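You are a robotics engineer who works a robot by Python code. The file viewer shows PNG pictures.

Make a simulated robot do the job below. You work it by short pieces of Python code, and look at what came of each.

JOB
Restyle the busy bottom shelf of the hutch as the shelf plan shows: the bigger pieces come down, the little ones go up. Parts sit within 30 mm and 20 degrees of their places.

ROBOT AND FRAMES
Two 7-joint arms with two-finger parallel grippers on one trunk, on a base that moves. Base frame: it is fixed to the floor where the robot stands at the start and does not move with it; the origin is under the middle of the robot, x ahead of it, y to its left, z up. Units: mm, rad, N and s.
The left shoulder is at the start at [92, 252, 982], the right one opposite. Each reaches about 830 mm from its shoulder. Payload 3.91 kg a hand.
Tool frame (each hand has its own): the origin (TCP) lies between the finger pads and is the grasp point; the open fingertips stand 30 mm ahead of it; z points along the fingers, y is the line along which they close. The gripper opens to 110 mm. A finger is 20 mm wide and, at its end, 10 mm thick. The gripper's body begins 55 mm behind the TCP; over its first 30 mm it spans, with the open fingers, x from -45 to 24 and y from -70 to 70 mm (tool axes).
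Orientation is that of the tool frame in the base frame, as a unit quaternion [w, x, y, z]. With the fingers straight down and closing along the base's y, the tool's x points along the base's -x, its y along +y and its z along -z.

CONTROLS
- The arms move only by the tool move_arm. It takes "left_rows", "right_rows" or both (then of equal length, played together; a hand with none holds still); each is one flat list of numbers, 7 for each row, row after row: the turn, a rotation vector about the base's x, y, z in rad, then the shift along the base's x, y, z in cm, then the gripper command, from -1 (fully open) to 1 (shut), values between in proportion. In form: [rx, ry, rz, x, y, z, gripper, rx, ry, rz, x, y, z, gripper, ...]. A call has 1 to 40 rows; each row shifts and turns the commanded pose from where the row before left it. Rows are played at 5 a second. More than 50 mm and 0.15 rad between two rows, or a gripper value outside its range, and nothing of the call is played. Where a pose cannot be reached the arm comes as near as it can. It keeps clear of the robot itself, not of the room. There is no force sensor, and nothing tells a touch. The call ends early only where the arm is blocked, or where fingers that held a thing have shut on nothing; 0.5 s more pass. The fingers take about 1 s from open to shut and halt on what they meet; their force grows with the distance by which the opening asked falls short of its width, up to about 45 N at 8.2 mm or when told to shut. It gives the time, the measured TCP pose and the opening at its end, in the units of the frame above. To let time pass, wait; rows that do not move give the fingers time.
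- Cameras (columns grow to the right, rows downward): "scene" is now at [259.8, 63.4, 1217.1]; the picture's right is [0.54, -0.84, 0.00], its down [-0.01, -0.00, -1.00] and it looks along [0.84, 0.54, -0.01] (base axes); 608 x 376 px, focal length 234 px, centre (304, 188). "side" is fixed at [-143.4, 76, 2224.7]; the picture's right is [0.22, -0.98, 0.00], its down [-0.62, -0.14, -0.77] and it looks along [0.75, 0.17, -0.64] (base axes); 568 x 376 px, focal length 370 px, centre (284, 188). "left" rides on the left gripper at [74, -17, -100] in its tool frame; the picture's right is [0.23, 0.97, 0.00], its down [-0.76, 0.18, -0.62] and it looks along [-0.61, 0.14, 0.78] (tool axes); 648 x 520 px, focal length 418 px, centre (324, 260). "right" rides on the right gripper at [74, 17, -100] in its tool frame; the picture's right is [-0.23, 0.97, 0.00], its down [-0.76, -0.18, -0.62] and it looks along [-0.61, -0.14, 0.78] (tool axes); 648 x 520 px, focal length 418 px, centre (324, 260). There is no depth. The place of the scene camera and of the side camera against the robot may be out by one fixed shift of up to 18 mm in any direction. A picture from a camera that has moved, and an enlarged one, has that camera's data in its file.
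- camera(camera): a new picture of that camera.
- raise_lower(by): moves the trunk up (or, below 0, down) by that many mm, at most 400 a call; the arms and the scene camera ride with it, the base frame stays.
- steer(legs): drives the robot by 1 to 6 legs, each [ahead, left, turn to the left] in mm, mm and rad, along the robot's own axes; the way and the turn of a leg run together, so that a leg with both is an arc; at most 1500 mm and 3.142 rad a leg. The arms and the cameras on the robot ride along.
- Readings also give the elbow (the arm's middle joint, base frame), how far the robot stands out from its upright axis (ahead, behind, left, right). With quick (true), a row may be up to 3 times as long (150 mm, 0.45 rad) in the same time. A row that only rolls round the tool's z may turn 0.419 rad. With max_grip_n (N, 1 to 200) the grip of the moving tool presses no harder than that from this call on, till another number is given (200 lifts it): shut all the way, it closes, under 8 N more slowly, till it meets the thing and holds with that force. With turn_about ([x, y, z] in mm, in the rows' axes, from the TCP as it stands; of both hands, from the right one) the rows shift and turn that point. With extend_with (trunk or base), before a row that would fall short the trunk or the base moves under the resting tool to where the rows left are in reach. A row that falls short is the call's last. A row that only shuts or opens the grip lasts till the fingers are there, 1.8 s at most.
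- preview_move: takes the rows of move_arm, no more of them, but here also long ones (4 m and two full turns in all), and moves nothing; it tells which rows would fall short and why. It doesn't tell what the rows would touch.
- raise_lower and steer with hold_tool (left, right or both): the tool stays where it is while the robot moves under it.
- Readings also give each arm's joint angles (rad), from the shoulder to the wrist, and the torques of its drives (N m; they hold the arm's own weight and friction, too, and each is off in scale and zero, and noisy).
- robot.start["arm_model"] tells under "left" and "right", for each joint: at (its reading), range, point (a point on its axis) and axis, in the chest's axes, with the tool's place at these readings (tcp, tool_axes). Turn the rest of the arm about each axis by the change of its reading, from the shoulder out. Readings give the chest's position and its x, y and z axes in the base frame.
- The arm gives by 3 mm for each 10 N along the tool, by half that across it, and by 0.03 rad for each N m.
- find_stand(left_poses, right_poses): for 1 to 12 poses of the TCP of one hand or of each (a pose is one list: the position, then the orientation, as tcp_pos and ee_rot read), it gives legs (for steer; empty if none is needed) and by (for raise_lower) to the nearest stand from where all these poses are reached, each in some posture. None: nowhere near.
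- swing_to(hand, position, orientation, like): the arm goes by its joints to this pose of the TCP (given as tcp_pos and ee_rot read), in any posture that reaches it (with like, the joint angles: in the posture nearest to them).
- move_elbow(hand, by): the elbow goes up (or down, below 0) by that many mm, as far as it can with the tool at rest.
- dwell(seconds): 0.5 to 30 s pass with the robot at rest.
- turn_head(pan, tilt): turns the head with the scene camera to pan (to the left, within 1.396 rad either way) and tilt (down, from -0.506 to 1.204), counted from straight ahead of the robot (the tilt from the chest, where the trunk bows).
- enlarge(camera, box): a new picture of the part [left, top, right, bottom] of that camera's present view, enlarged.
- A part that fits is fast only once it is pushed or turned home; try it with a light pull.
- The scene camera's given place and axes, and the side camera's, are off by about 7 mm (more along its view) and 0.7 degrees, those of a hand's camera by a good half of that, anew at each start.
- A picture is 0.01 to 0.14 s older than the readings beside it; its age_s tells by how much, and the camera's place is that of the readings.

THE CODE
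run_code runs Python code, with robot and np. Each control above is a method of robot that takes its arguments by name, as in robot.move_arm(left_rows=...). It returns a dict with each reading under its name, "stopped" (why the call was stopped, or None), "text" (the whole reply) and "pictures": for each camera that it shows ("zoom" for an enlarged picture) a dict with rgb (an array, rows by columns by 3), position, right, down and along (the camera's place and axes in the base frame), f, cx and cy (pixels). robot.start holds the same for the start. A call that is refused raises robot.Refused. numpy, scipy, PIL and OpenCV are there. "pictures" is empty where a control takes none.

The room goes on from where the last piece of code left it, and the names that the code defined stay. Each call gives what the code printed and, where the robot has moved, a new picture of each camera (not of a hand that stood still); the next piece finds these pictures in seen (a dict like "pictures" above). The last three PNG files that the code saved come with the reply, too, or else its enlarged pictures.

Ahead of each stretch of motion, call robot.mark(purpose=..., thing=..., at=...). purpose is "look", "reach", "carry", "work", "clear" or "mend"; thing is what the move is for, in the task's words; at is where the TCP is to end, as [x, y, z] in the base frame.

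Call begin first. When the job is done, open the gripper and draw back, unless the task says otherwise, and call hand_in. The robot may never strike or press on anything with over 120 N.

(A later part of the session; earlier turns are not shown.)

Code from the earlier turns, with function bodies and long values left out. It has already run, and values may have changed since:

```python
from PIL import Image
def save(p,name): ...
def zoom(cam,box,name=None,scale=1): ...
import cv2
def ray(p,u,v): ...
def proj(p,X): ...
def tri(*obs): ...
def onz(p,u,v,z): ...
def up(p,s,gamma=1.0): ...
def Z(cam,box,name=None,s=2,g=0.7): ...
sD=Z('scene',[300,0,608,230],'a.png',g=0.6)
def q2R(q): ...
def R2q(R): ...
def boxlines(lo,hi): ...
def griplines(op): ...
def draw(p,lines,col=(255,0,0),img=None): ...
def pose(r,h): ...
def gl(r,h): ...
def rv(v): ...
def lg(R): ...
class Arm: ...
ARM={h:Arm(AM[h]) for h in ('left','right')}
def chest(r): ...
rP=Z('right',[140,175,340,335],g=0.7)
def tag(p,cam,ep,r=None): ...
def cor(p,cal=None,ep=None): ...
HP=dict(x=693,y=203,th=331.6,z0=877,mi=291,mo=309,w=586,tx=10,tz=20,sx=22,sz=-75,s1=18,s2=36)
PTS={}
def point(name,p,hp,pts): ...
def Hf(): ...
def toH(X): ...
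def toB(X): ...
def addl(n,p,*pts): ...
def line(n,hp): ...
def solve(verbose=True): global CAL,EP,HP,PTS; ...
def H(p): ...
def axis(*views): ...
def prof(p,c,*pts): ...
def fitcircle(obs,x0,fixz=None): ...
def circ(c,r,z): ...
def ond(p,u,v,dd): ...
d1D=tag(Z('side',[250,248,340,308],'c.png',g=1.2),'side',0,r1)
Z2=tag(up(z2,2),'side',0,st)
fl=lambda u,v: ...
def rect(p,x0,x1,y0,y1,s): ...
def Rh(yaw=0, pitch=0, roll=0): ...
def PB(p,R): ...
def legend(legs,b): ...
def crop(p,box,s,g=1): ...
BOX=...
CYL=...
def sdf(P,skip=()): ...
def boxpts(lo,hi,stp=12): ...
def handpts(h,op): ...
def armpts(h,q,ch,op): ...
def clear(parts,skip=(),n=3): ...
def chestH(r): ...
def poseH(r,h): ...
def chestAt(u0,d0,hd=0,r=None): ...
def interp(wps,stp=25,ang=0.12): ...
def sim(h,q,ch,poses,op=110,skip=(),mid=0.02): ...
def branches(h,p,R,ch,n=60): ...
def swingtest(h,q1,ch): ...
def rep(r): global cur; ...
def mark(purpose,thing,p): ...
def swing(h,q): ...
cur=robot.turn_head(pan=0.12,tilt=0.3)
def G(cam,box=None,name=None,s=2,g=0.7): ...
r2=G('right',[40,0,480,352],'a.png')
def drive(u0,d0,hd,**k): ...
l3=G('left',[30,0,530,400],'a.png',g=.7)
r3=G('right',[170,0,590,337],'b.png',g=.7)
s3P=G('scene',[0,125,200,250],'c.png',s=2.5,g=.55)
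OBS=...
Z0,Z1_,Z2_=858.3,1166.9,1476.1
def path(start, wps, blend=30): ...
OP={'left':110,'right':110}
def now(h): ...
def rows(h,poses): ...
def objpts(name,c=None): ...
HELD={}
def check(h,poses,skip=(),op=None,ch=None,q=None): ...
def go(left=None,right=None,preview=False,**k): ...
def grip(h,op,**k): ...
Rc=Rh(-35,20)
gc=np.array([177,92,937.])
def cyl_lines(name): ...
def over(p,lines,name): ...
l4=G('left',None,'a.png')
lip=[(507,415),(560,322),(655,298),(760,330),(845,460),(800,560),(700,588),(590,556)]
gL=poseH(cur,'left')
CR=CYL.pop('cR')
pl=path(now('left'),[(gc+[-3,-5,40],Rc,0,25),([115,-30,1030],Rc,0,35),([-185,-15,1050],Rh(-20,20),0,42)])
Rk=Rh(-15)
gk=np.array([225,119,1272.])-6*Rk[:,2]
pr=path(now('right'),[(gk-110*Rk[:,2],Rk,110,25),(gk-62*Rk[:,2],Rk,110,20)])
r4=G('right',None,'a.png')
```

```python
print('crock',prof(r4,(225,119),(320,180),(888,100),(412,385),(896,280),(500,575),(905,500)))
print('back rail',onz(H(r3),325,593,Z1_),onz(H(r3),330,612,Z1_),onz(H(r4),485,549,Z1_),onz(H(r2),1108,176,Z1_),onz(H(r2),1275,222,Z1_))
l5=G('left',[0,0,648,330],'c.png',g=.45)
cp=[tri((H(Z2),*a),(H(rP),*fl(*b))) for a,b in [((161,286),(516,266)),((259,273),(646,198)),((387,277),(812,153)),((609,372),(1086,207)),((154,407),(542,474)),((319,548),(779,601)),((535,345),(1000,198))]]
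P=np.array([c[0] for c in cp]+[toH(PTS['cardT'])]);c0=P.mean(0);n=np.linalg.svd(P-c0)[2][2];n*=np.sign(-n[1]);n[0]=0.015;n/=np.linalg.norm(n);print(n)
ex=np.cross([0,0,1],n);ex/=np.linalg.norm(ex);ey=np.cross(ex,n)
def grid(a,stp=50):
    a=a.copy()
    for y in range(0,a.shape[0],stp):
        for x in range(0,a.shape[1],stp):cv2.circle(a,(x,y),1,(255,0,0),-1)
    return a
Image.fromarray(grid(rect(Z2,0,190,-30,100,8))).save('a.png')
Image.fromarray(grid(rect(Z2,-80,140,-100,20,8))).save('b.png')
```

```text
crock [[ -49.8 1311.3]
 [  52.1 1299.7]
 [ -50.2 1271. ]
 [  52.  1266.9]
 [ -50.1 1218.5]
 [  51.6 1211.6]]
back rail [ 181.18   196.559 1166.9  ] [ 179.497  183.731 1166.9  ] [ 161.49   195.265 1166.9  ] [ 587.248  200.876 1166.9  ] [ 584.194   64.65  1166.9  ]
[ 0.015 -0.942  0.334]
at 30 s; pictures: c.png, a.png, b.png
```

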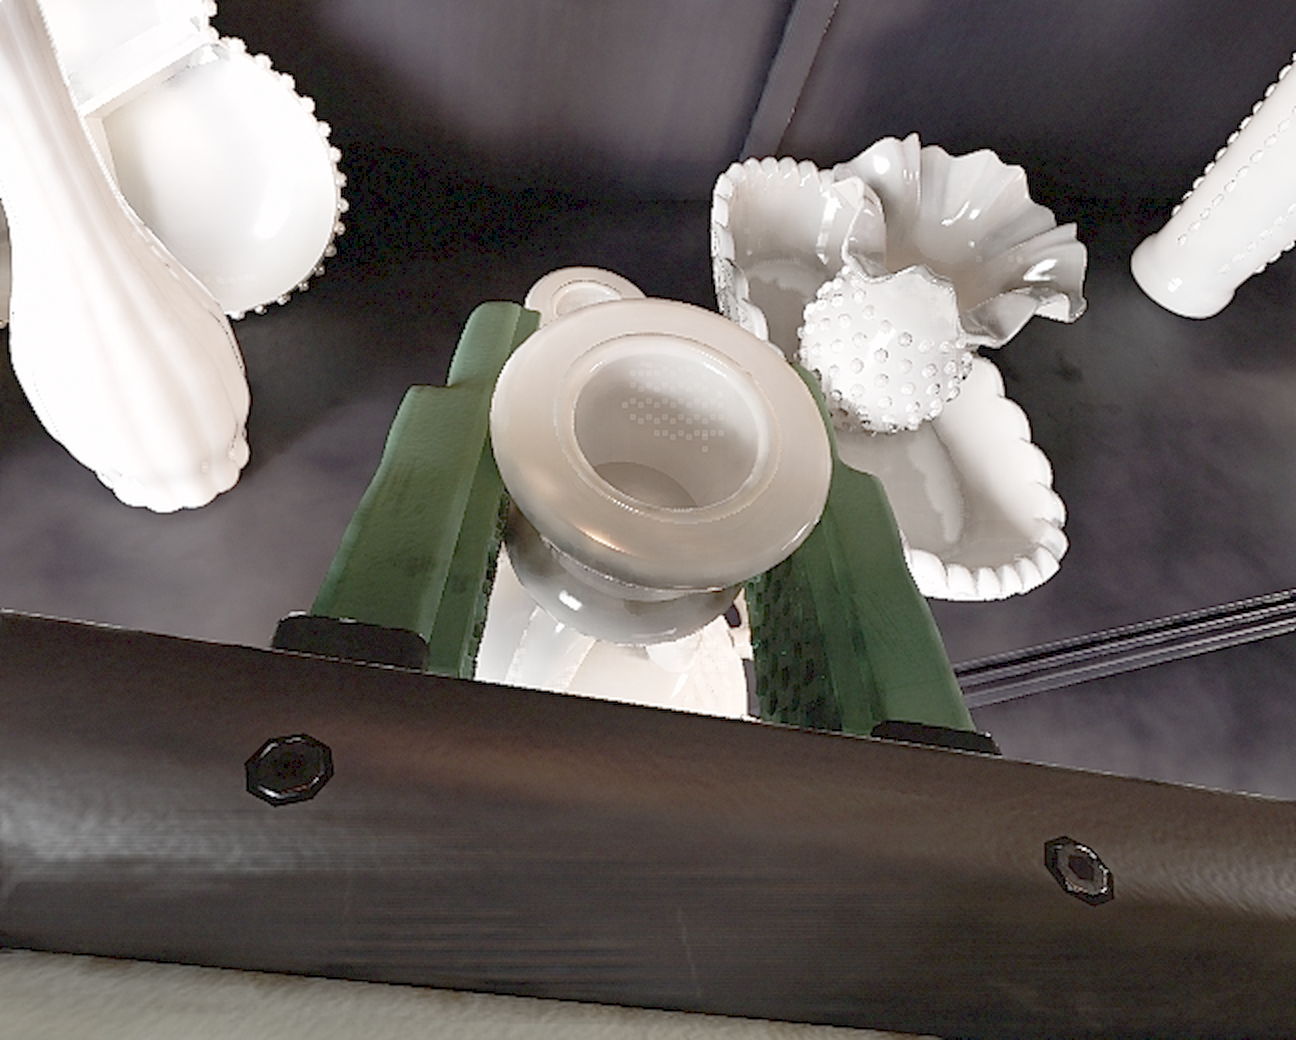

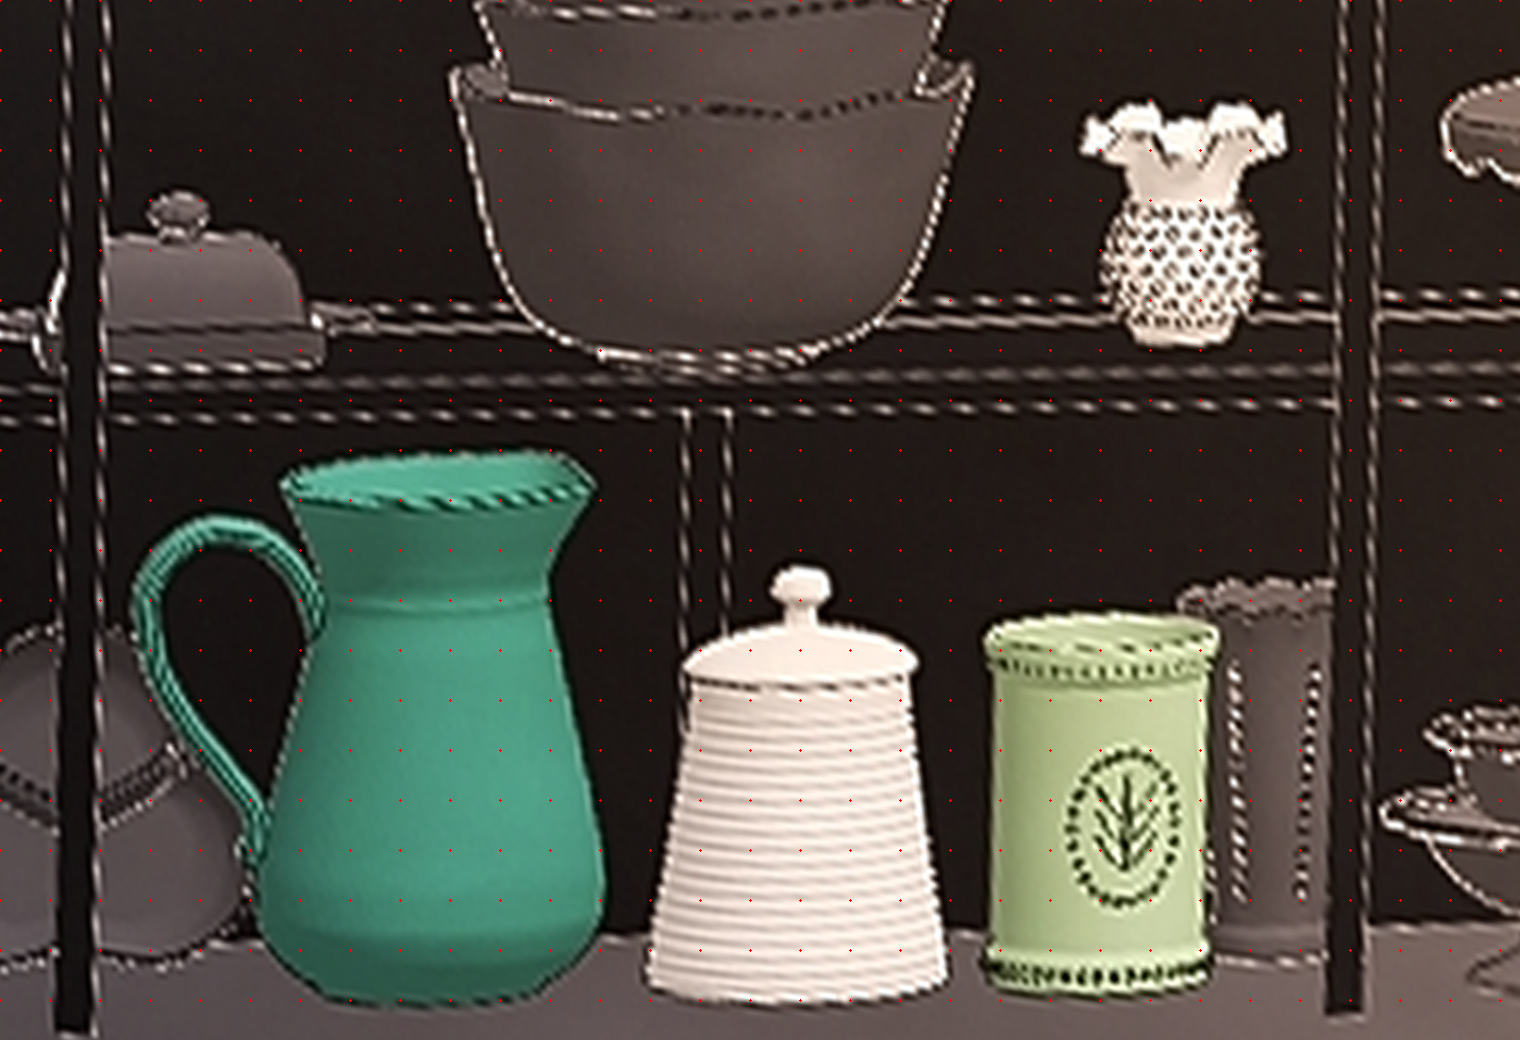

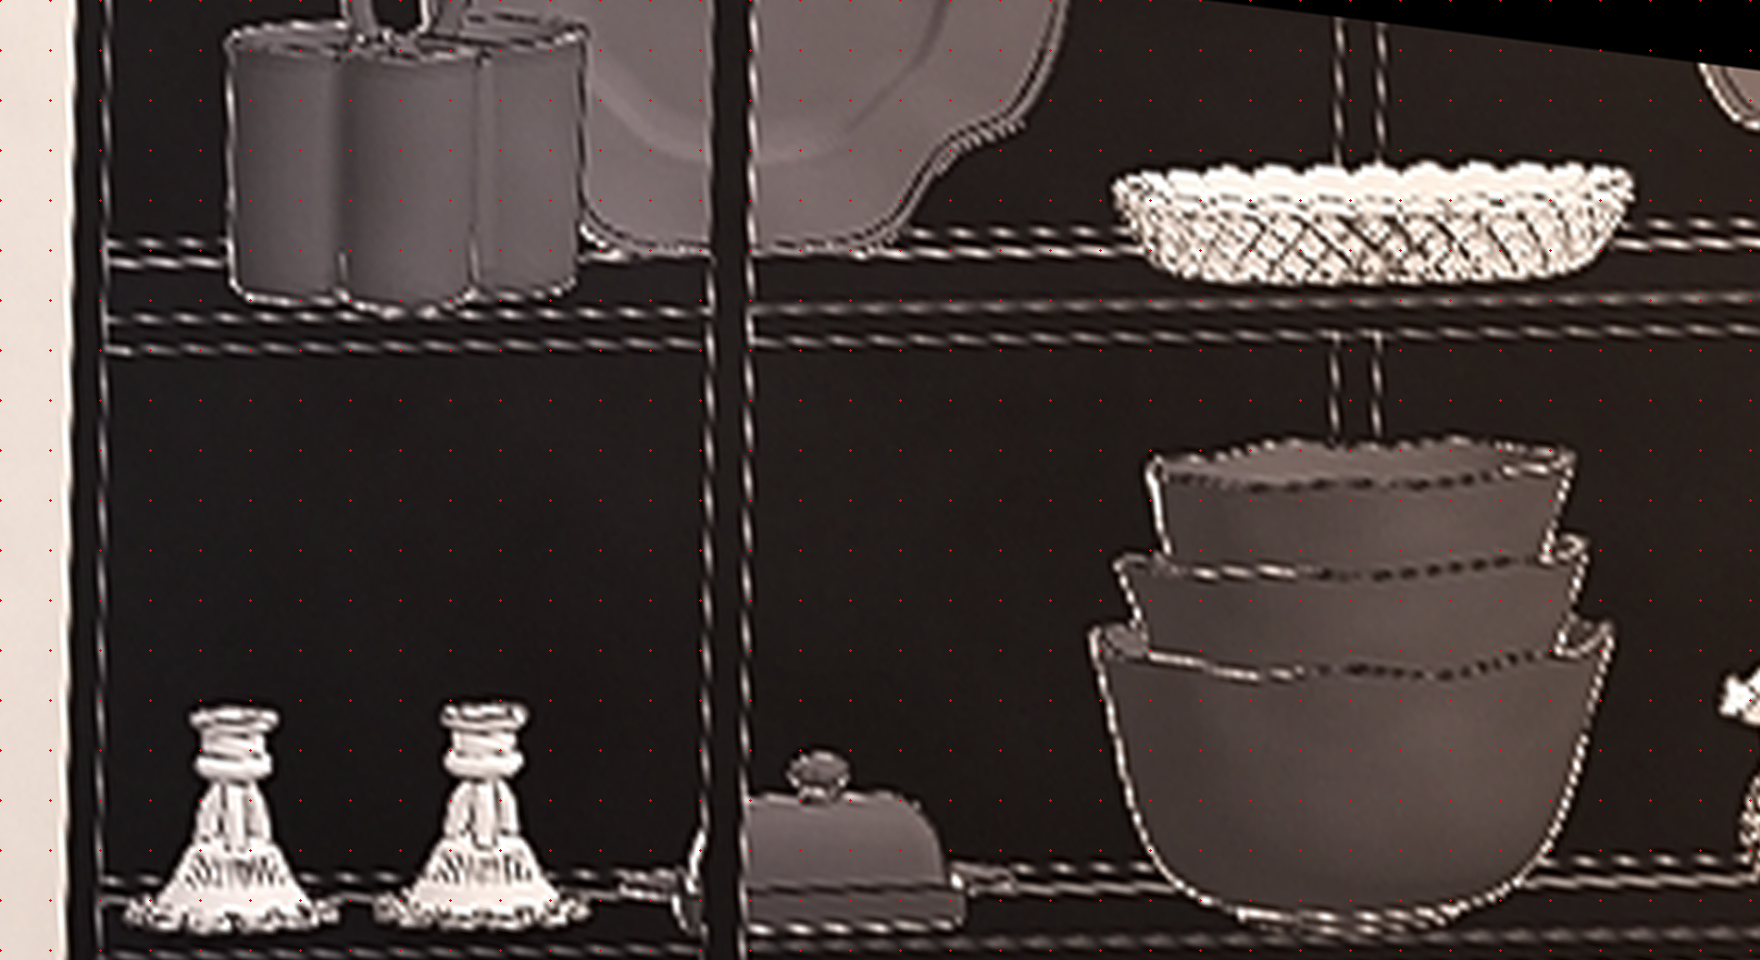

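```python
print(prof(l4,(264.6,198),(560,240),(763,262),(590,20),(880,15)),prof(r2,(264.6,198),(524,660),(690,615),(645,862),(746,850)),prof(r3,(264.6,198),(546,905),(748,830)),onz(H(l5),600,200,Z0))
CYL['crock']=(226,118.5,CYL['crock'][2])
gk=np.array([226,118.5,1273.])-5*Rk[:,2]
pr=path(now('right'),[(gk-45*Rk[:,2],Rk,110,14),(gk,Rk,110,14)]);check('right',pr)
mark('reach','green crock',gk)
if go(right=pr):grip('right',0,max_grip_n=200)
r5=G('right',None,'a.png')
```

```text
[[-31.6 862.8]
 [ 27.4 876.6]
 [-32.6 927.4]
 [ 29.8 947.9]] [[ -44.  1038. ]
 [  45.6 1028.2]
 [ -28.9  882.1]
 [  30.2  861.1]] [[ -40.1 1000.8]
 [  42.2 1020.1]] [-84.958 274.977 858.3  ]
right 6 rows; ik 0.0 margins [1.06 0.93 0.86 0.74 2.78 0.91 1.36] 
   [(4.1, 'crock', 'finger', 3), (19.3, 'mullR', 'finger', 5), (39.4, 'bowls', 'finger', 5), (41.2, 'cake', 'finger', 5), (58.3, 'card4', 'fore', 5), (60.4, 'mid', 'body', 3)]
t 31.8 stopped None base [-121.3 -510. ] -17.05 trunk [-500.0, 14.0]
  left [-185.5  -14.7 1050.7] [-20.4  19.9  -0.4] op 34.0 q [ 0.94  0.95 -1.18  2.37 -0.14 -1.3  -1.78] elb [-557. -197. 1100.]
  right [ 223.   113.7 1271.5] [-15.    0.1  -0.1] op 109.9 q [ 1.92  0.52 -1.74  1.52  0.09 -0.94 -1.47] elb [ 344. -329. 1295.]
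["right joints allow a turn about the tool's z of: [4.712, -2.269]"]
t 32.9 stopped None base [-121.3 -510. ] -17.05 trunk [-500.0, 14.0]
  left [-185.8  -14.4 1050.5] [-20.4  19.9  -0.4] op 34.0 q [ 0.94  0.95 -1.18  2.37 -0.14 -1.3  -1.78] elb [-557. -198. 1100.]
  right [ 223.4  113.8 1271.4] [-15.   0.  -0.] op 100.5 q [ 1.92  0.52 -1.74  1.52  0.09 -0.94 -1.47] elb [ 345. -329. 1294.]
["right joints allow a turn about the tool's z of: [4.712, -2.269]"]
at 33 s; pictures: scene, right, side, a.png
```

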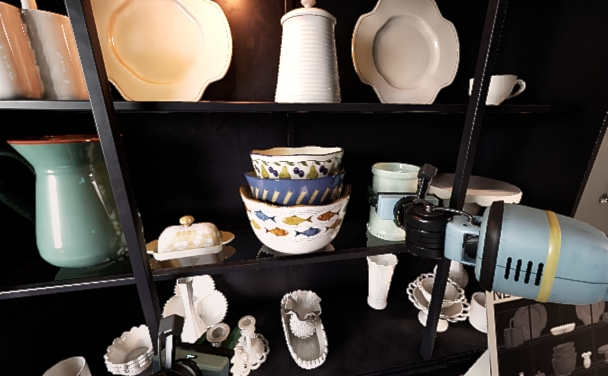

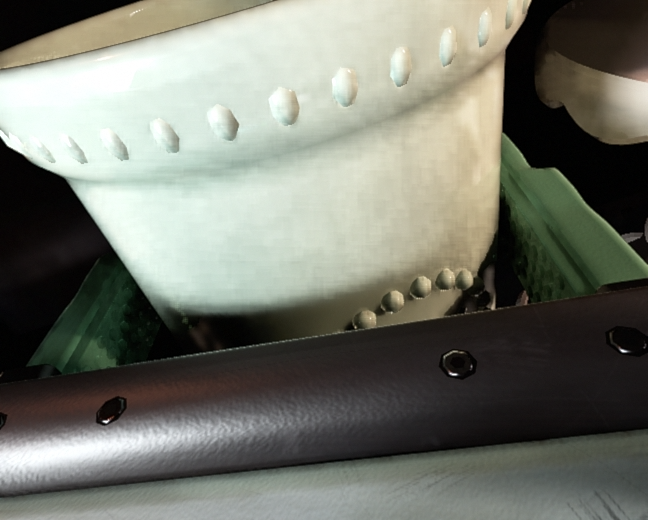

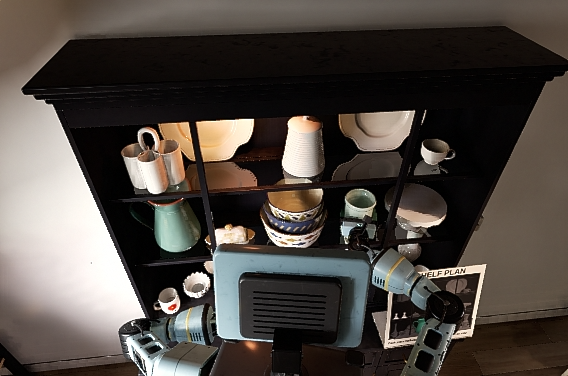

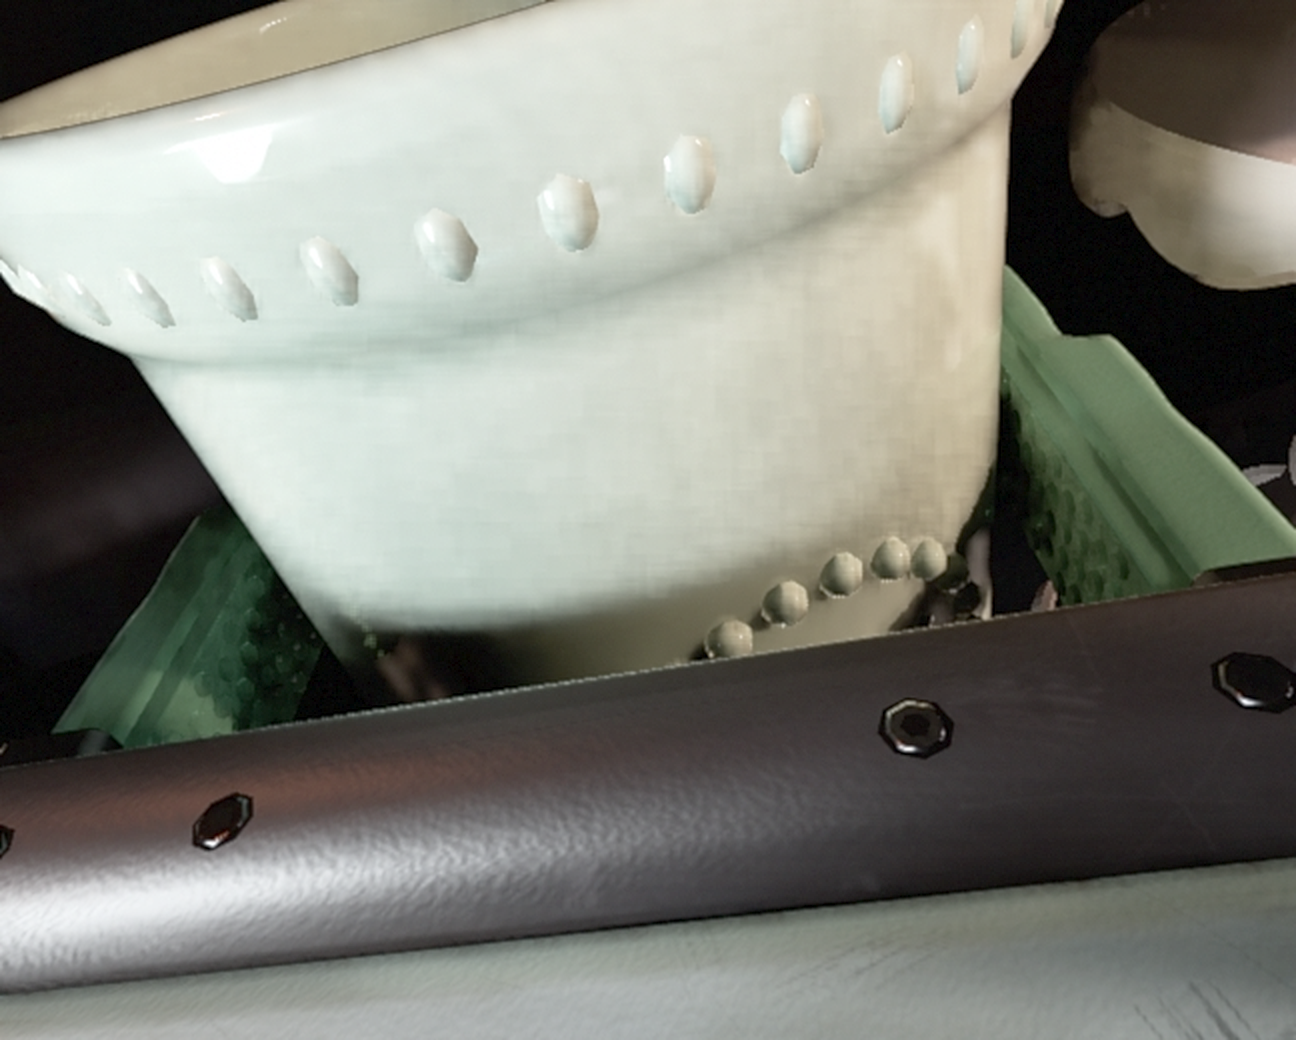

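```python
def hold(h,name):
    g=poseH(cur,h);HELD[h]=(objpts(name)-g[0])@g[1];c=CYL.pop(name);LOAD[h]=(name,c,(np.array([c[0],c[1],c[2][0][0]])-g[0])@g[1])
def drop(h):
    name,c,off=LOAD.pop(h);g=poseH(cur,h);b=g[0]+g[1]@off;HELD.pop(h);CYL[name]=(b[0],b[1],[(z-c[2][0][0]+b[2],r_) for z,r_ in c[2]]);print(name,'at',b.round(1))
LOAD={'left':('cR',CR,(np.array([177.3,92,Z0])-gL[0])@gL[1])}
CYL['crock']=(224.7,118.6,CYL['crock'][2]);hold('right','crock');print(cur['right_joint torques']);tq0=cur
tk=np.array([181,124,962.8])-5*Rk[:,2]
pr=path(now('right'),[([221,108,1294],Rk,0,15),([165,-50,1294],Rk,0,32),([138,-50,990],Rk,0,38),(tk+[-12,-45,14],Rk,0,28),(tk+[0,0,9],Rk,0,14)],blend=40)
q=check('right',pr,op=101);print(ARM['right'].fk(q,chestH(cur))[2][3]);go(right=pr,preview=True)
```

```text
[20.98, -1.91, 6.77, -2.58, -0.94, 0.1, -0.18]
right 25 rows; ik 0.0 margins [1.07 0.65 0.88 0.29 2.03 0.54 1.34] 
   [(6.9, 'mid', 'load', 0), (9.2, 'tall', 'load', 24), (9.8, 'bottom', 'load', 24), (25.7, 'mullR', 'finger', 0), (34.2, 'counter', 'load', 24), (35.8, 'card2', 'fore', 24)]
[ 252.526 -337.197 1049.224]
every row is in reach
at 33 s; pictures: scene, side
```

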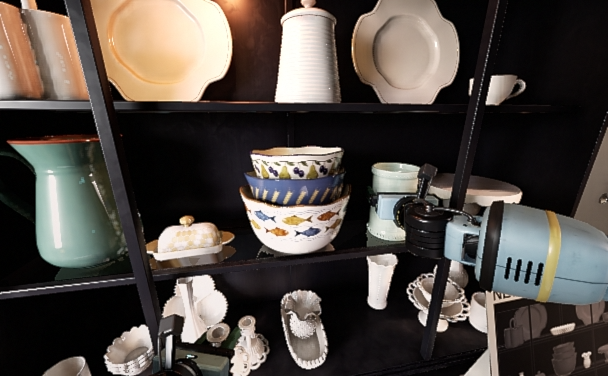

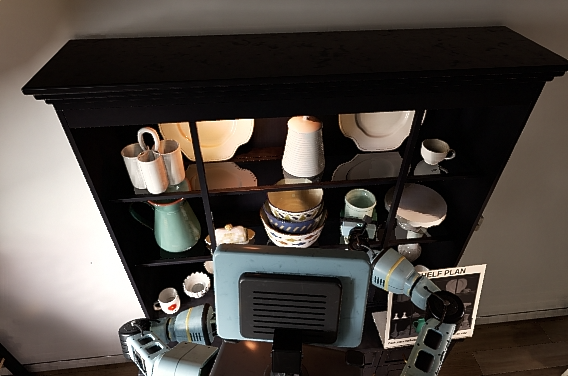

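```python
pr=path(now('right'),[([221,108,1294],Rk,0,15),([165,-50,1294],Rk,0,32),([138,-50,1010],Rk,0,38),([152,12,993],Rk,0,28)],blend=40)
mark('carry','green crock',tk);go(right=pr);print(cur['right_joint torques'])
def mass(h,r0,r1_):
    pass
s4=G('scene',[290,230,490,354],None,g=.7)
def load_lines(h):
    name,c,off=LOAD[h];g=poseH(cur,h);b=g[0]+g[1]@off;return [circ(b,r_,z-c[2][0][0]+b[2]) for z,r_ in c[2]]
over(s4,load_lines('right')+cyl_lines('tall')+cyl_lines('vase'),'a.png')
```

```text
t 37.9 stopped None base [-121.3 -510. ] -17.05 trunk [-500.0, 14.0]
  left [-185.6  -13.4 1050. ] [-20.4  19.9  -0.4] op 34.0 q [ 0.94  0.95 -1.18  2.38 -0.14 -1.31 -1.78] elb [-556. -198. 1099.]
  right [151.5   9.5 993.3] [-14.7   0.2   0. ] op 100.5 q [ 1.51  0.43 -2.04  1.68 -0.44 -1.38 -1.03] elb [ 320. -318. 1158.]
["right joints allow a turn about the tool's z of: [5.411, -2.269]"]
[23.49, -0.64, 8.71, 0.11, -3.0, -1.29, -0.1]
at 38 s; pictures: scene, right, side, a.png
```

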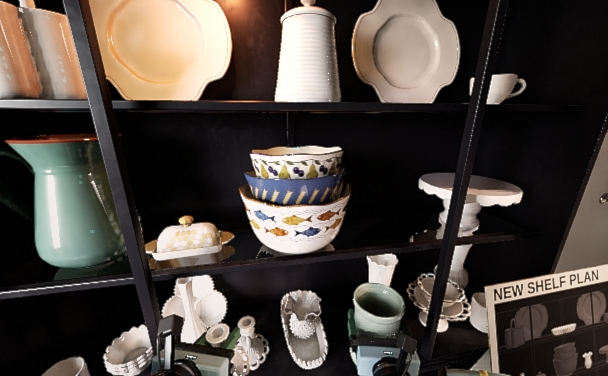

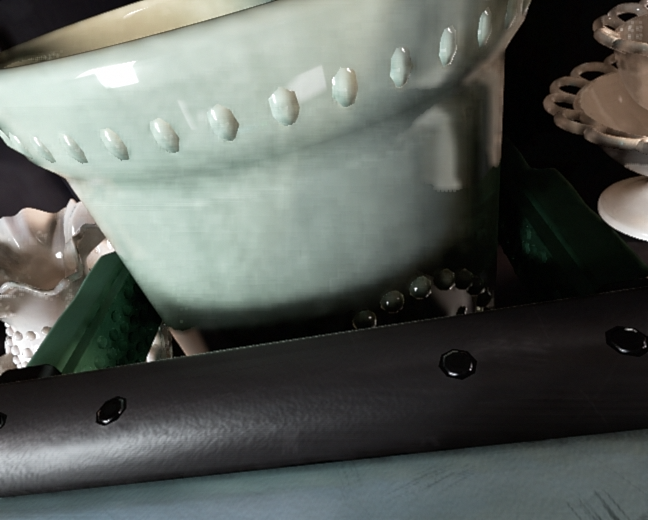

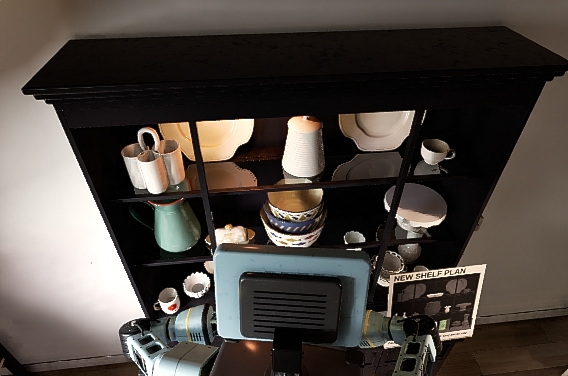

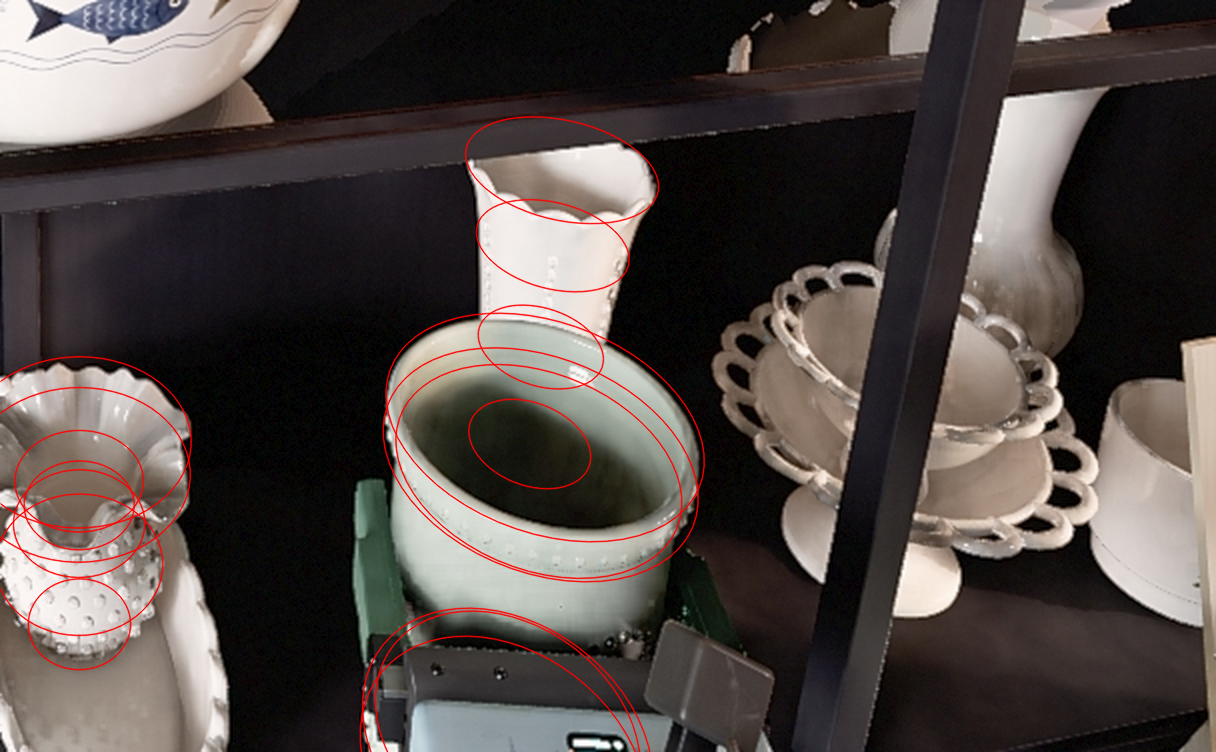

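```python
def check(h,poses,skip=(),op=None,ch=None,q=None,mid=0.0):
    q=np.array(cur[h+'_joint angles']) if q is None else q;ch=chestH(cur) if ch is None else ch;worst={};mm=np.full(7,9.);em=0
    for i,(p,R,o) in enumerate(poses):
        q,e=ARM[h].ik(p,R,ch,q,mid=mid,it=30);em=max(em,e);mm=np.minimum(mm,ARM[h].margin(q));parts=armpts(h,q,ch,o if op is None else op)
        if h in HELD:parts['load']=(HELD[h]@R.T+p,0)
        for k,v in clear(parts,skip).items():
            if k not in worst or v[0]<worst[k][0]:worst[k]=v+(i,)
    global W_
    W_=worst
    print(h,len(poses),'rows; ik',round(em,4),'margins',mm.round(2),'elbow',ARM[h].fk(q,ch)[2][3].round(),'\n  ',sorted([(v[0],k,v[1],v[2]) for k,v in worst.items()])[:7]);return q
pr=path(now('right'),[(tk+[-12,-45,15],Rk,0,25),(tk+[0,0,11],Rk,0,14),(tk+[0,0,-1.5],Rk,0,5)],blend=15)
check('right',pr,op=101)
assert min(W_[k][0] for k in W_ if k.startswith('card'))>20
go(right=pr);print(cur['right_joint torques'])
s4=G('scene',[290,230,490,354],None,g=.7);over(s4,load_lines('right'),'a.png')
```

```text
right 11 rows; ik 0.0 margins [1.46 0.62 0.52 0.86 2.4  0.65 1.98] elbow [ 256. -288. 1134.] 
   [(-0.7, 'bottom', 'load', 10), (9.2, 'tall', 'load', 9), (23.7, 'counter', 'load', 10), (25.5, 'card3', 'fore', 6), (38.7, 'card4', 'fore', 7), (44.8, 'card2', 'fore', 10), (45.3, 'dish', 'load', 0)]
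t 40.6 stopped None base [-121.3 -510. ] -17.05 trunk [-500.0, 14.0]
  left [-185.8  -13.6 1050.1] [-20.4  19.9  -0.4] op 34.0 q [ 0.94  0.95 -1.18  2.37 -0.14 -1.31 -1.78] elb [-556. -198. 1099.]
  right [180.  120.5 965. ] [-15.2  -0.    0. ] op 100.5 q [ 1.44  0.21 -2.    1.06 -0.46 -1.02 -0.87] elb [ 254. -288. 1134.]
["right joints allow a turn about the tool's z of: [4.538, -2.443]"]
[23.19, -2.24, 5.65, -3.0, -1.68, -1.18, -0.04]
at 41 s; pictures: scene, right, side, a.png
```

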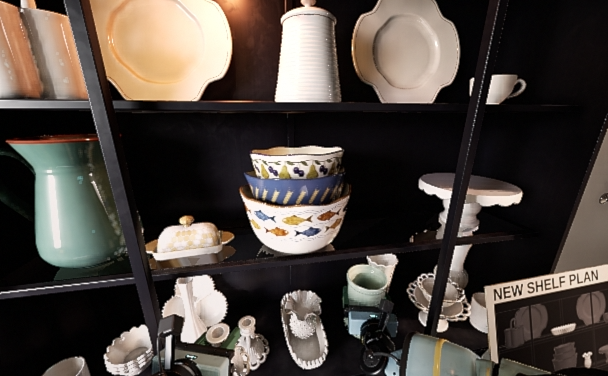

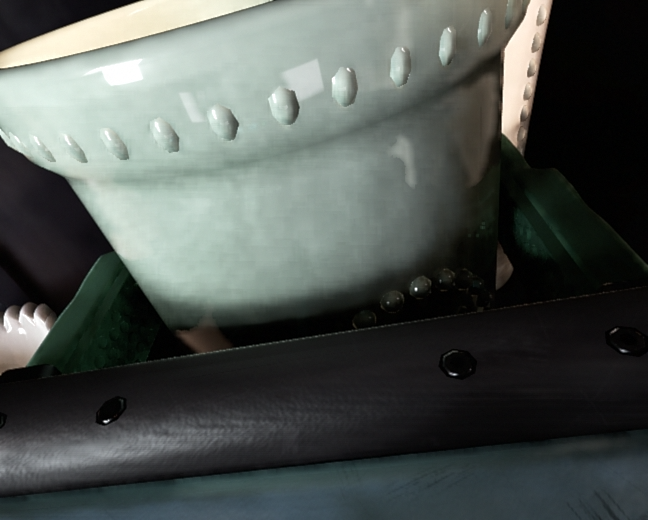

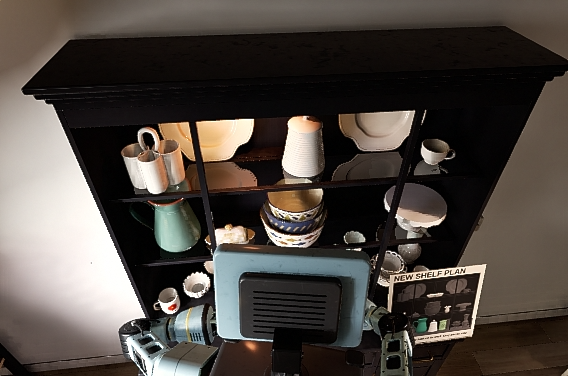

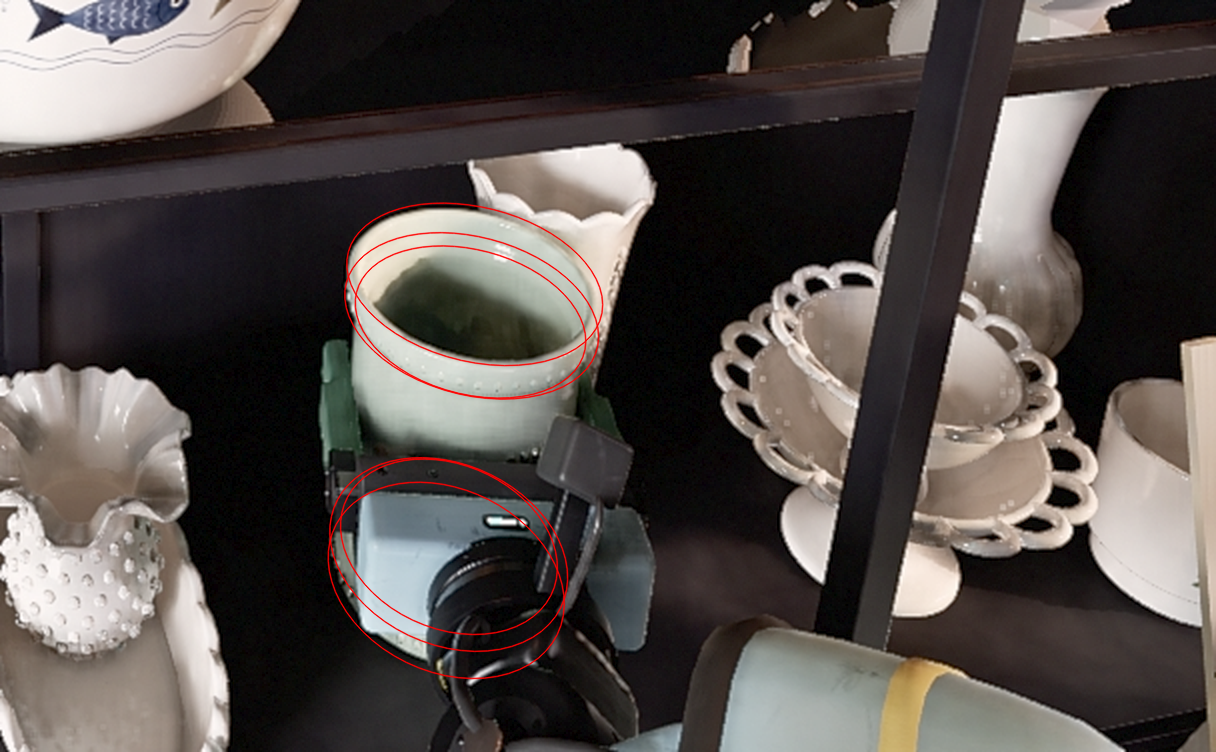

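```python
print('low lobes',tri((H(l3),290,132),(H(d1D),560,366)),tri((H(l3),440,97),(H(d1D),695,333)),tri((H(l3),80,76),(H(d1D),437,296)))
mark('clear','green crock',tk-100*Rk[:,2]);grip('right',110);drop('right')
p0,R0=poseH(cur,'right')
Rv=Rh(0,17);gv=np.array([1,131,931.5])-10*Rv[:,2]
pr=path(now('right'),[(p0-55*R0[:,2],R0,110,18),(p0-115*R0[:,2]+[-3,0,3],R0,110,30),(gv-135*Rv[:,2]+[15,0,0],Rv,100,35),(gv-70*Rv[:,2],Rv,100,22)],blend=35)
check('right',pr)
assert min(v[0] for v in W_.values())>2.5
mark('reach','little hobnail vase',gv);go(right=pr)
r6=G('right',None,None);over(r6,cyl_lines('vase'),'a.png')
```

```text
low lobes (array([-11.814,  82.031, 961.176]), [0.4, 0.4]) (array([ 33.144,  99.326, 951.525]), [2.8, 2.8]) (array([-47.41 , 119.711, 954.532]), [1.1, 1.1])
t 41.1 stopped None base [-121.3 -510. ] -17.05 trunk [-500.0, 14.0]
  left [-185.8  -13.7 1049.5] [-20.4  20.   -0.4] op 34.0 q [ 0.94  0.95 -1.18  2.37 -0.14 -1.31 -1.78] elb [-556. -198. 1099.]
  right [178.7 120.3 963.2] [-15.5  -0.   -0. ] op 109.7 q [ 1.44  0.21 -2.    1.06 -0.46 -1.02 -0.87] elb [ 258. -287. 1135.]
["right joints allow a turn about the tool's z of: [4.538, -2.443]"]
crock at [180.1 125.  859.1]
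right 15 rows; ik 0.0 margins [1.44 0.54 0.53 0.76 2.4  0.64 1.78] elbow [ 234. -272. 1151.] 
   [(3.9, 'crock', 'finger', 0), (19.8, 'vase', 'finger', 14), (30.0, 'card3', 'fore', 0), (38.2, 'dish', 'finger', 14), (41.7, 'tall', 'finger', 0), (43.8, 'card2', 'fore', 1), (44.9, 'card4', 'fore', 0)]
t 44.5 stopped None base [-121.3 -510. ] -17.05 trunk [-500.0, 14.0]
  left [-185.7  -13.8 1050.2] [-20.4  19.9  -0.4] op 34.0 q [ 0.94  0.95 -1.18  2.38 -0.14 -1.31 -1.78] elb [-556. -198. 1099.]
  right [  0.3  54.6 953. ] [ 0.2 16.7  0.3] op 100.1 q [ 1.5   0.14 -1.99  1.46 -0.14 -1.05 -1.19] elb [ 233. -274. 1152.]
["right joints allow a turn about the tool's z of: [3.84, -2.269]"]
at 45 s; pictures: scene, right, side, a.png
```

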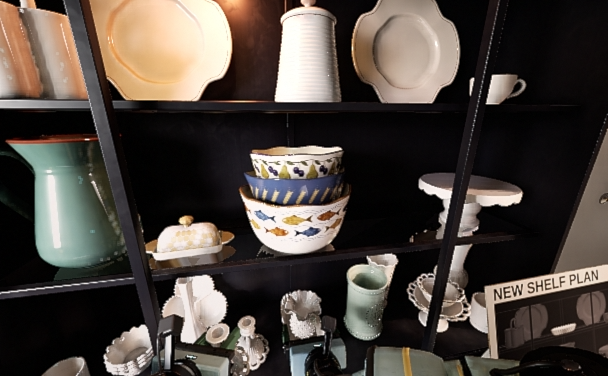

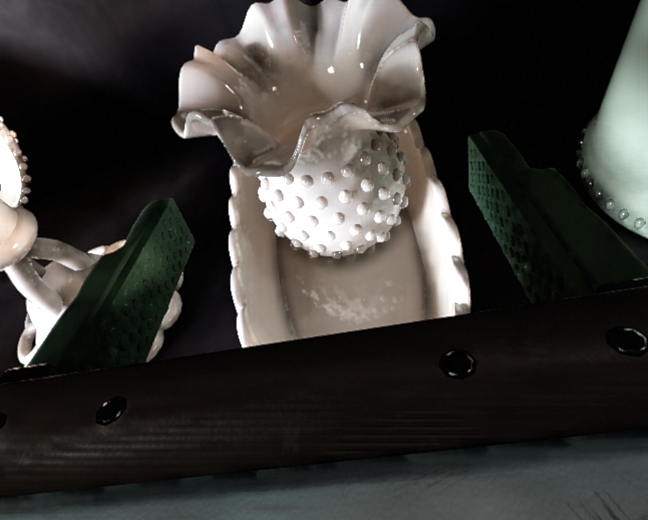

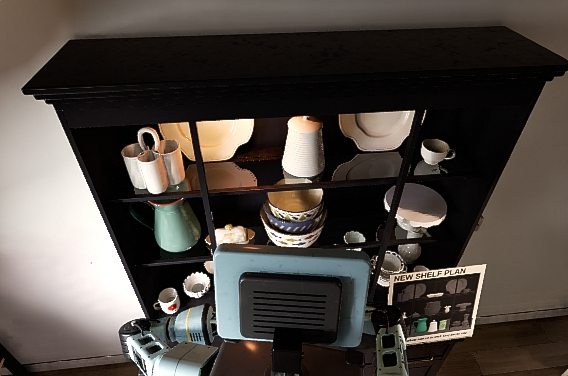

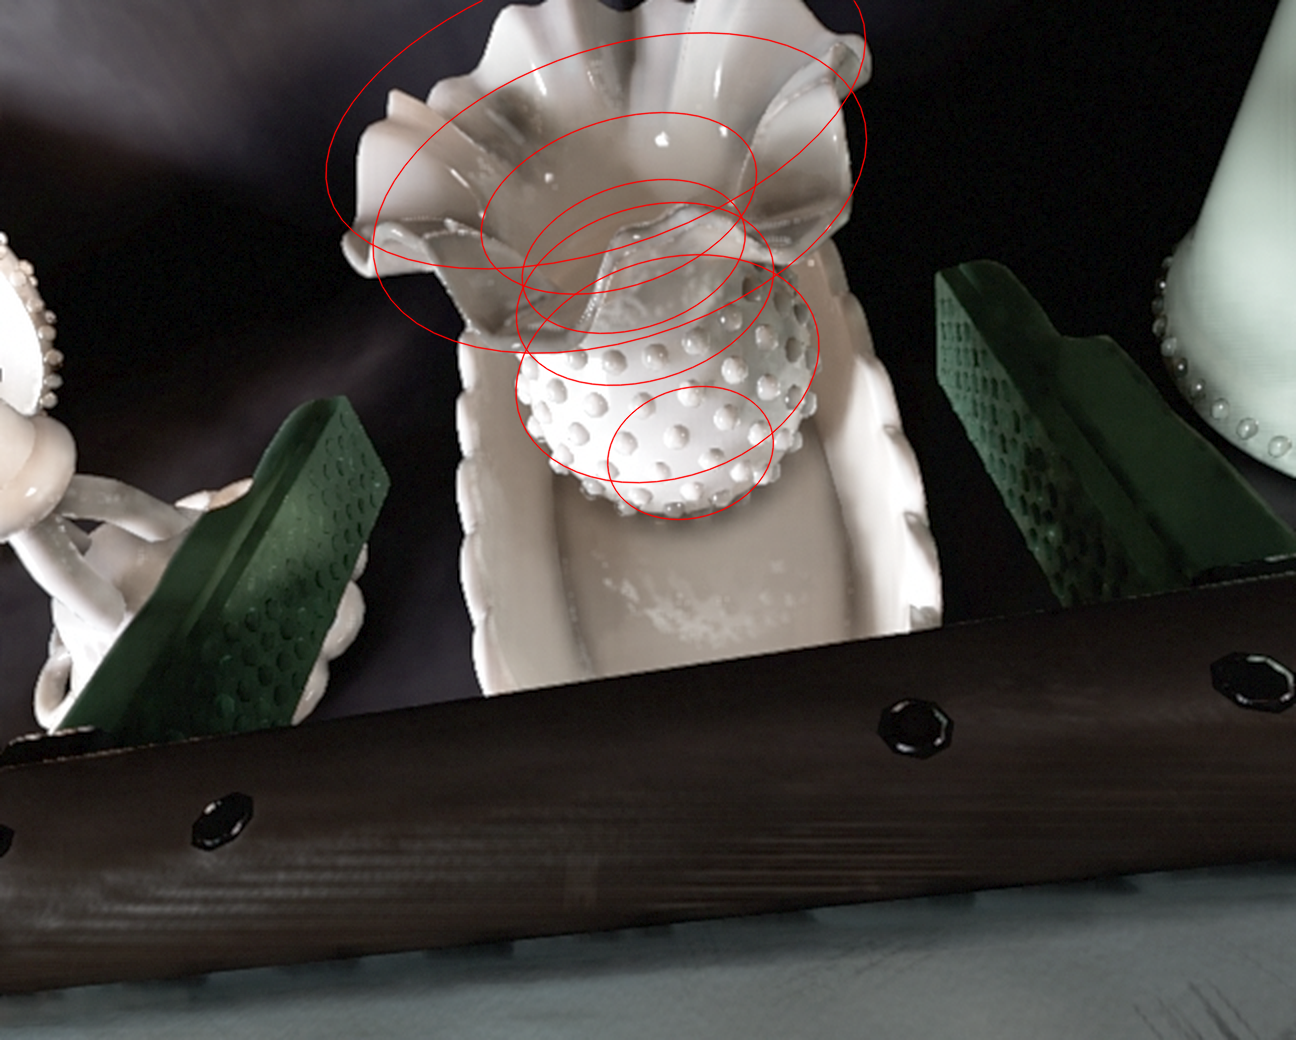

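```python
gv=np.array([0.5,131,933.])-10*Rv[:,2]
pr=path(now('right'),[(gv,Rv,100,16)]);check('right',pr)
if go(right=pr):grip('right',0,max_grip_n=22)
r7=G('right',None,None);over(r7,cyl_lines('vase'),'a.png')
```

```text
right 6 rows; ik 0.0 margins [1.47 0.38 0.58 1.01 2.72 0.99 1.81] elbow [ 183. -262. 1138.] 
   [(2.9, 'vase', 'finger', 5), (10.9, 'dish', 'body', 5), (52.5, 'bottom', 'body', 5), (62.3, 'cL', 'finger', 3), (63.6, 'crock', 'finger', 5), (75.0, 'mid', 'cam', 3), (76.9, 'counter', 'body', 5)]
t 46.1 stopped None base [-121.3 -510. ] -17.05 trunk [-500.0, 14.0]
  left [-185.7  -13.8 1050.2] [-20.4  19.9  -0.4] op 34.0 q [ 0.94  0.95 -1.18  2.38 -0.14 -1.31 -1.78] elb [-556. -198. 1099.]
  right [  1.8 122.1 937.8] [-0.1 17.1 -0.1] op 100.1 q [ 1.46 -0.01 -1.96  1.05 -0.13 -0.8  -1.19] elb [ 186. -261. 1139.]
["right joints allow a turn about the tool's z of: [3.491, -2.269]"]
t 48.9 stopped None base [-121.3 -510. ] -17.05 trunk [-500.0, 14.0]
  left [-186.1  -14.8 1048.6] [-20.4  19.9  -0.4] op 34.0 q [ 0.94  0.95 -1.18  2.37 -0.14 -1.31 -1.78] elb [-556. -198. 1099.]
  right [  2.2 121.9 938.1] [-0.1 17.2 -0.4] op 56.9 q [ 1.46 -0.01 -1.96  1.06 -0.13 -0.8  -1.19] elb [ 186. -261. 1139.]
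["right joints allow a turn about the tool's z of: [3.491, -2.269]"]
at 49 s; pictures: scene, right, side, a.png
```

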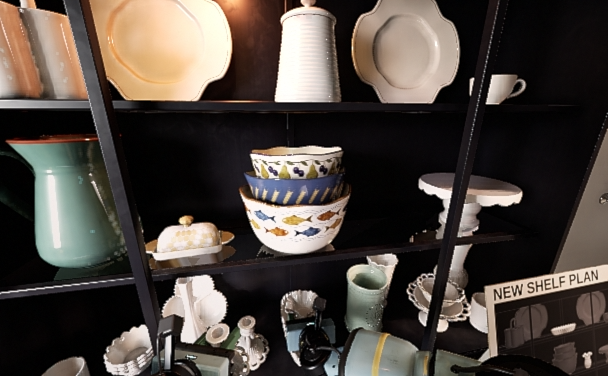

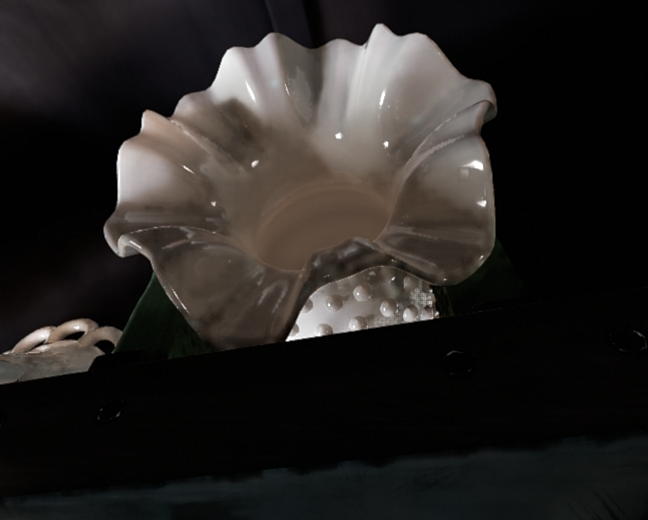

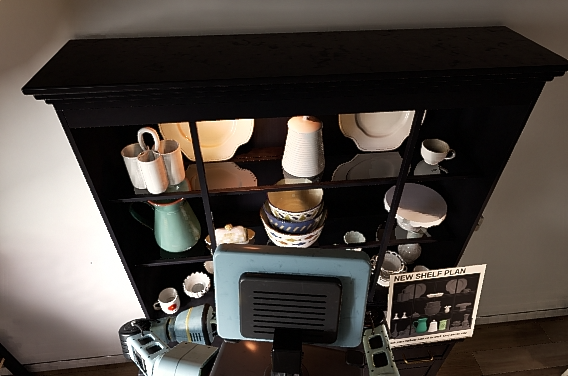

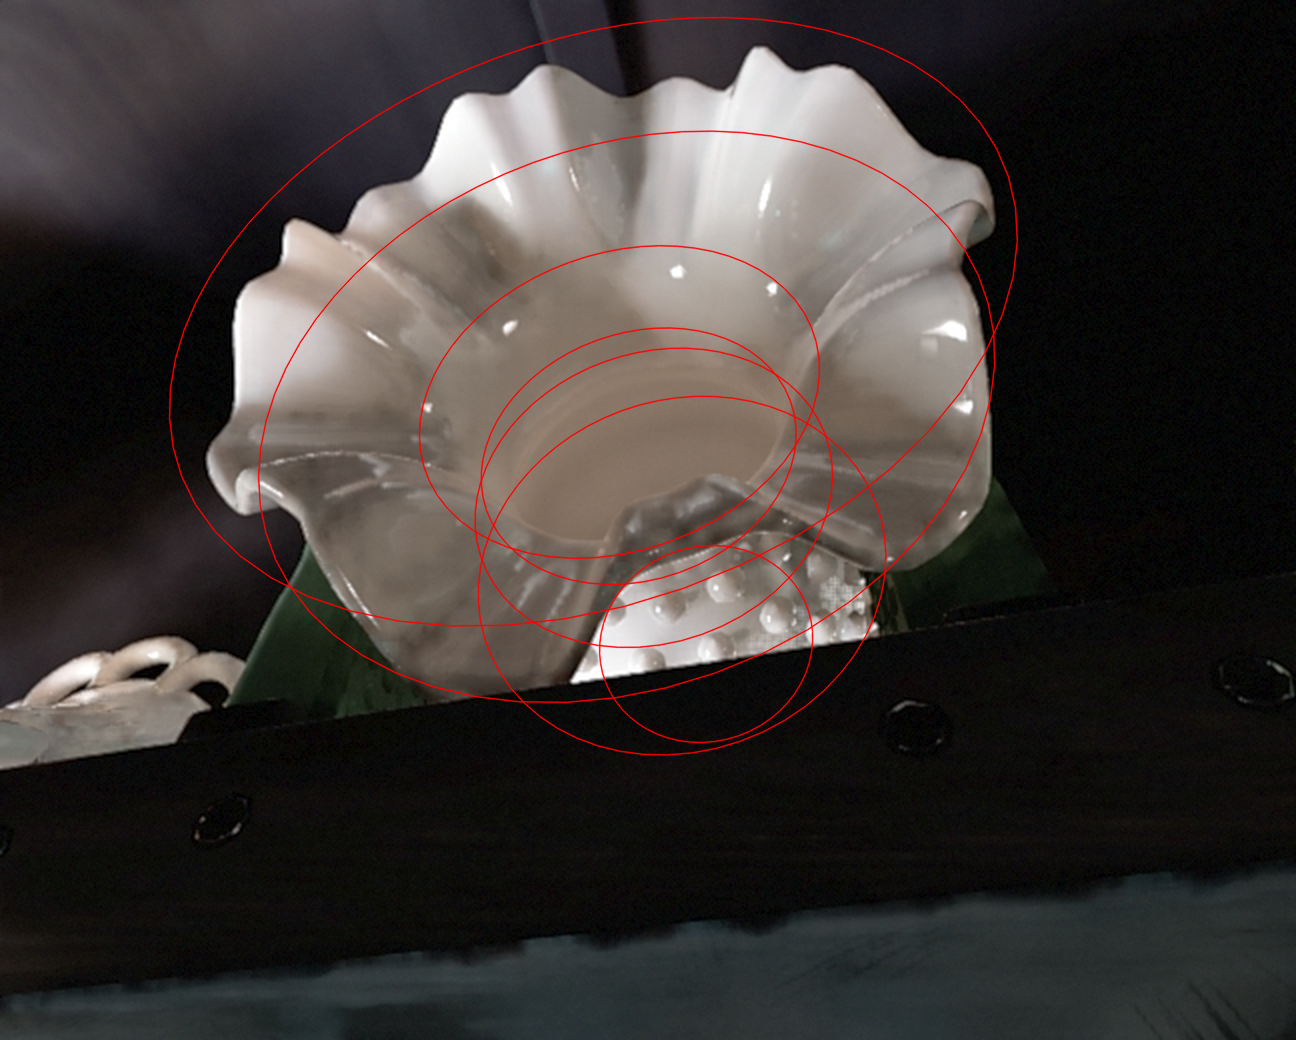

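```python
CYL['vase']=(2,131,CYL['vase'][2]);hold('right','vase');tq0=cur;print(cur['right_joint torques'])
p0,R0=poseH(cur,'right');off=LOAD['right'][2]
Rv2=rv([0,0,np.radians(0)])@R0;tv=np.array([216.7,133,Z1_])-Rv2@off
pr=path(now('right'),[(p0+[0,-8,62],R0,0,22),([20,-35,1050],R0,0,35),([150,-45,1280],Rv2,0,42),(tv+[-8,-100,36],Rv2,0,35),(tv+[0,0,14],Rv2,0,25)],blend=40)
check('right',pr,op=57,skip=('dish',))
assert min(v[0] for v in W_.values())>8
mark('carry','little hobnail vase',tv);go(right=pr);print(cur['right_joint torques'])
s5=G('scene',[335,185,455,260],None,g=.8);over(s5,load_lines('right')[:2]+[circ((216.7,133),24,Z1_)],'a.png')
```

```text
[18.47, -3.68, 4.74, -1.92, -0.75, 0.16, 0.11]
right 23 rows; ik 0.0001 margins [0.79 0.4  0.6  0.33 2.14 0.7  1.08] elbow [ 345. -338. 1329.] 
   [(11.8, 'bottom', 'load', 0), (13.3, 'mid', 'load', 22), (21.0, 'mullR', 'body', 22), (36.2, 'counter', 'load', 0), (49.1, 'bowls', 'load', 11), (63.0, 'top', 'cam', 20), (67.1, 'cake', 'load', 22)]
t 54.7 stopped None base [-121.3 -510. ] -17.05 trunk [-500.0, 14.0]
  left [-186.1  -14.4 1048.5] [-20.4  19.9  -0.4] op 34.0 q [ 0.94  0.95 -1.18  2.37 -0.14 -1.31 -1.78] elb [-556. -198. 1099.]
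  right [ 217.4  123.1 1255.8] [-0.2 17.  -0.2] op 56.8 q [ 2.06  0.53 -1.87  1.41  0.71 -0.55 -1.89] elb [ 347. -340. 1331.]
["right joints allow a turn about the tool's z of: [6.283, -2.094]"]
[23.51, -1.68, 8.64, -4.19, -1.12, 0.69, -0.05]
at 55 s; pictures: scene, right, side, a.png
```

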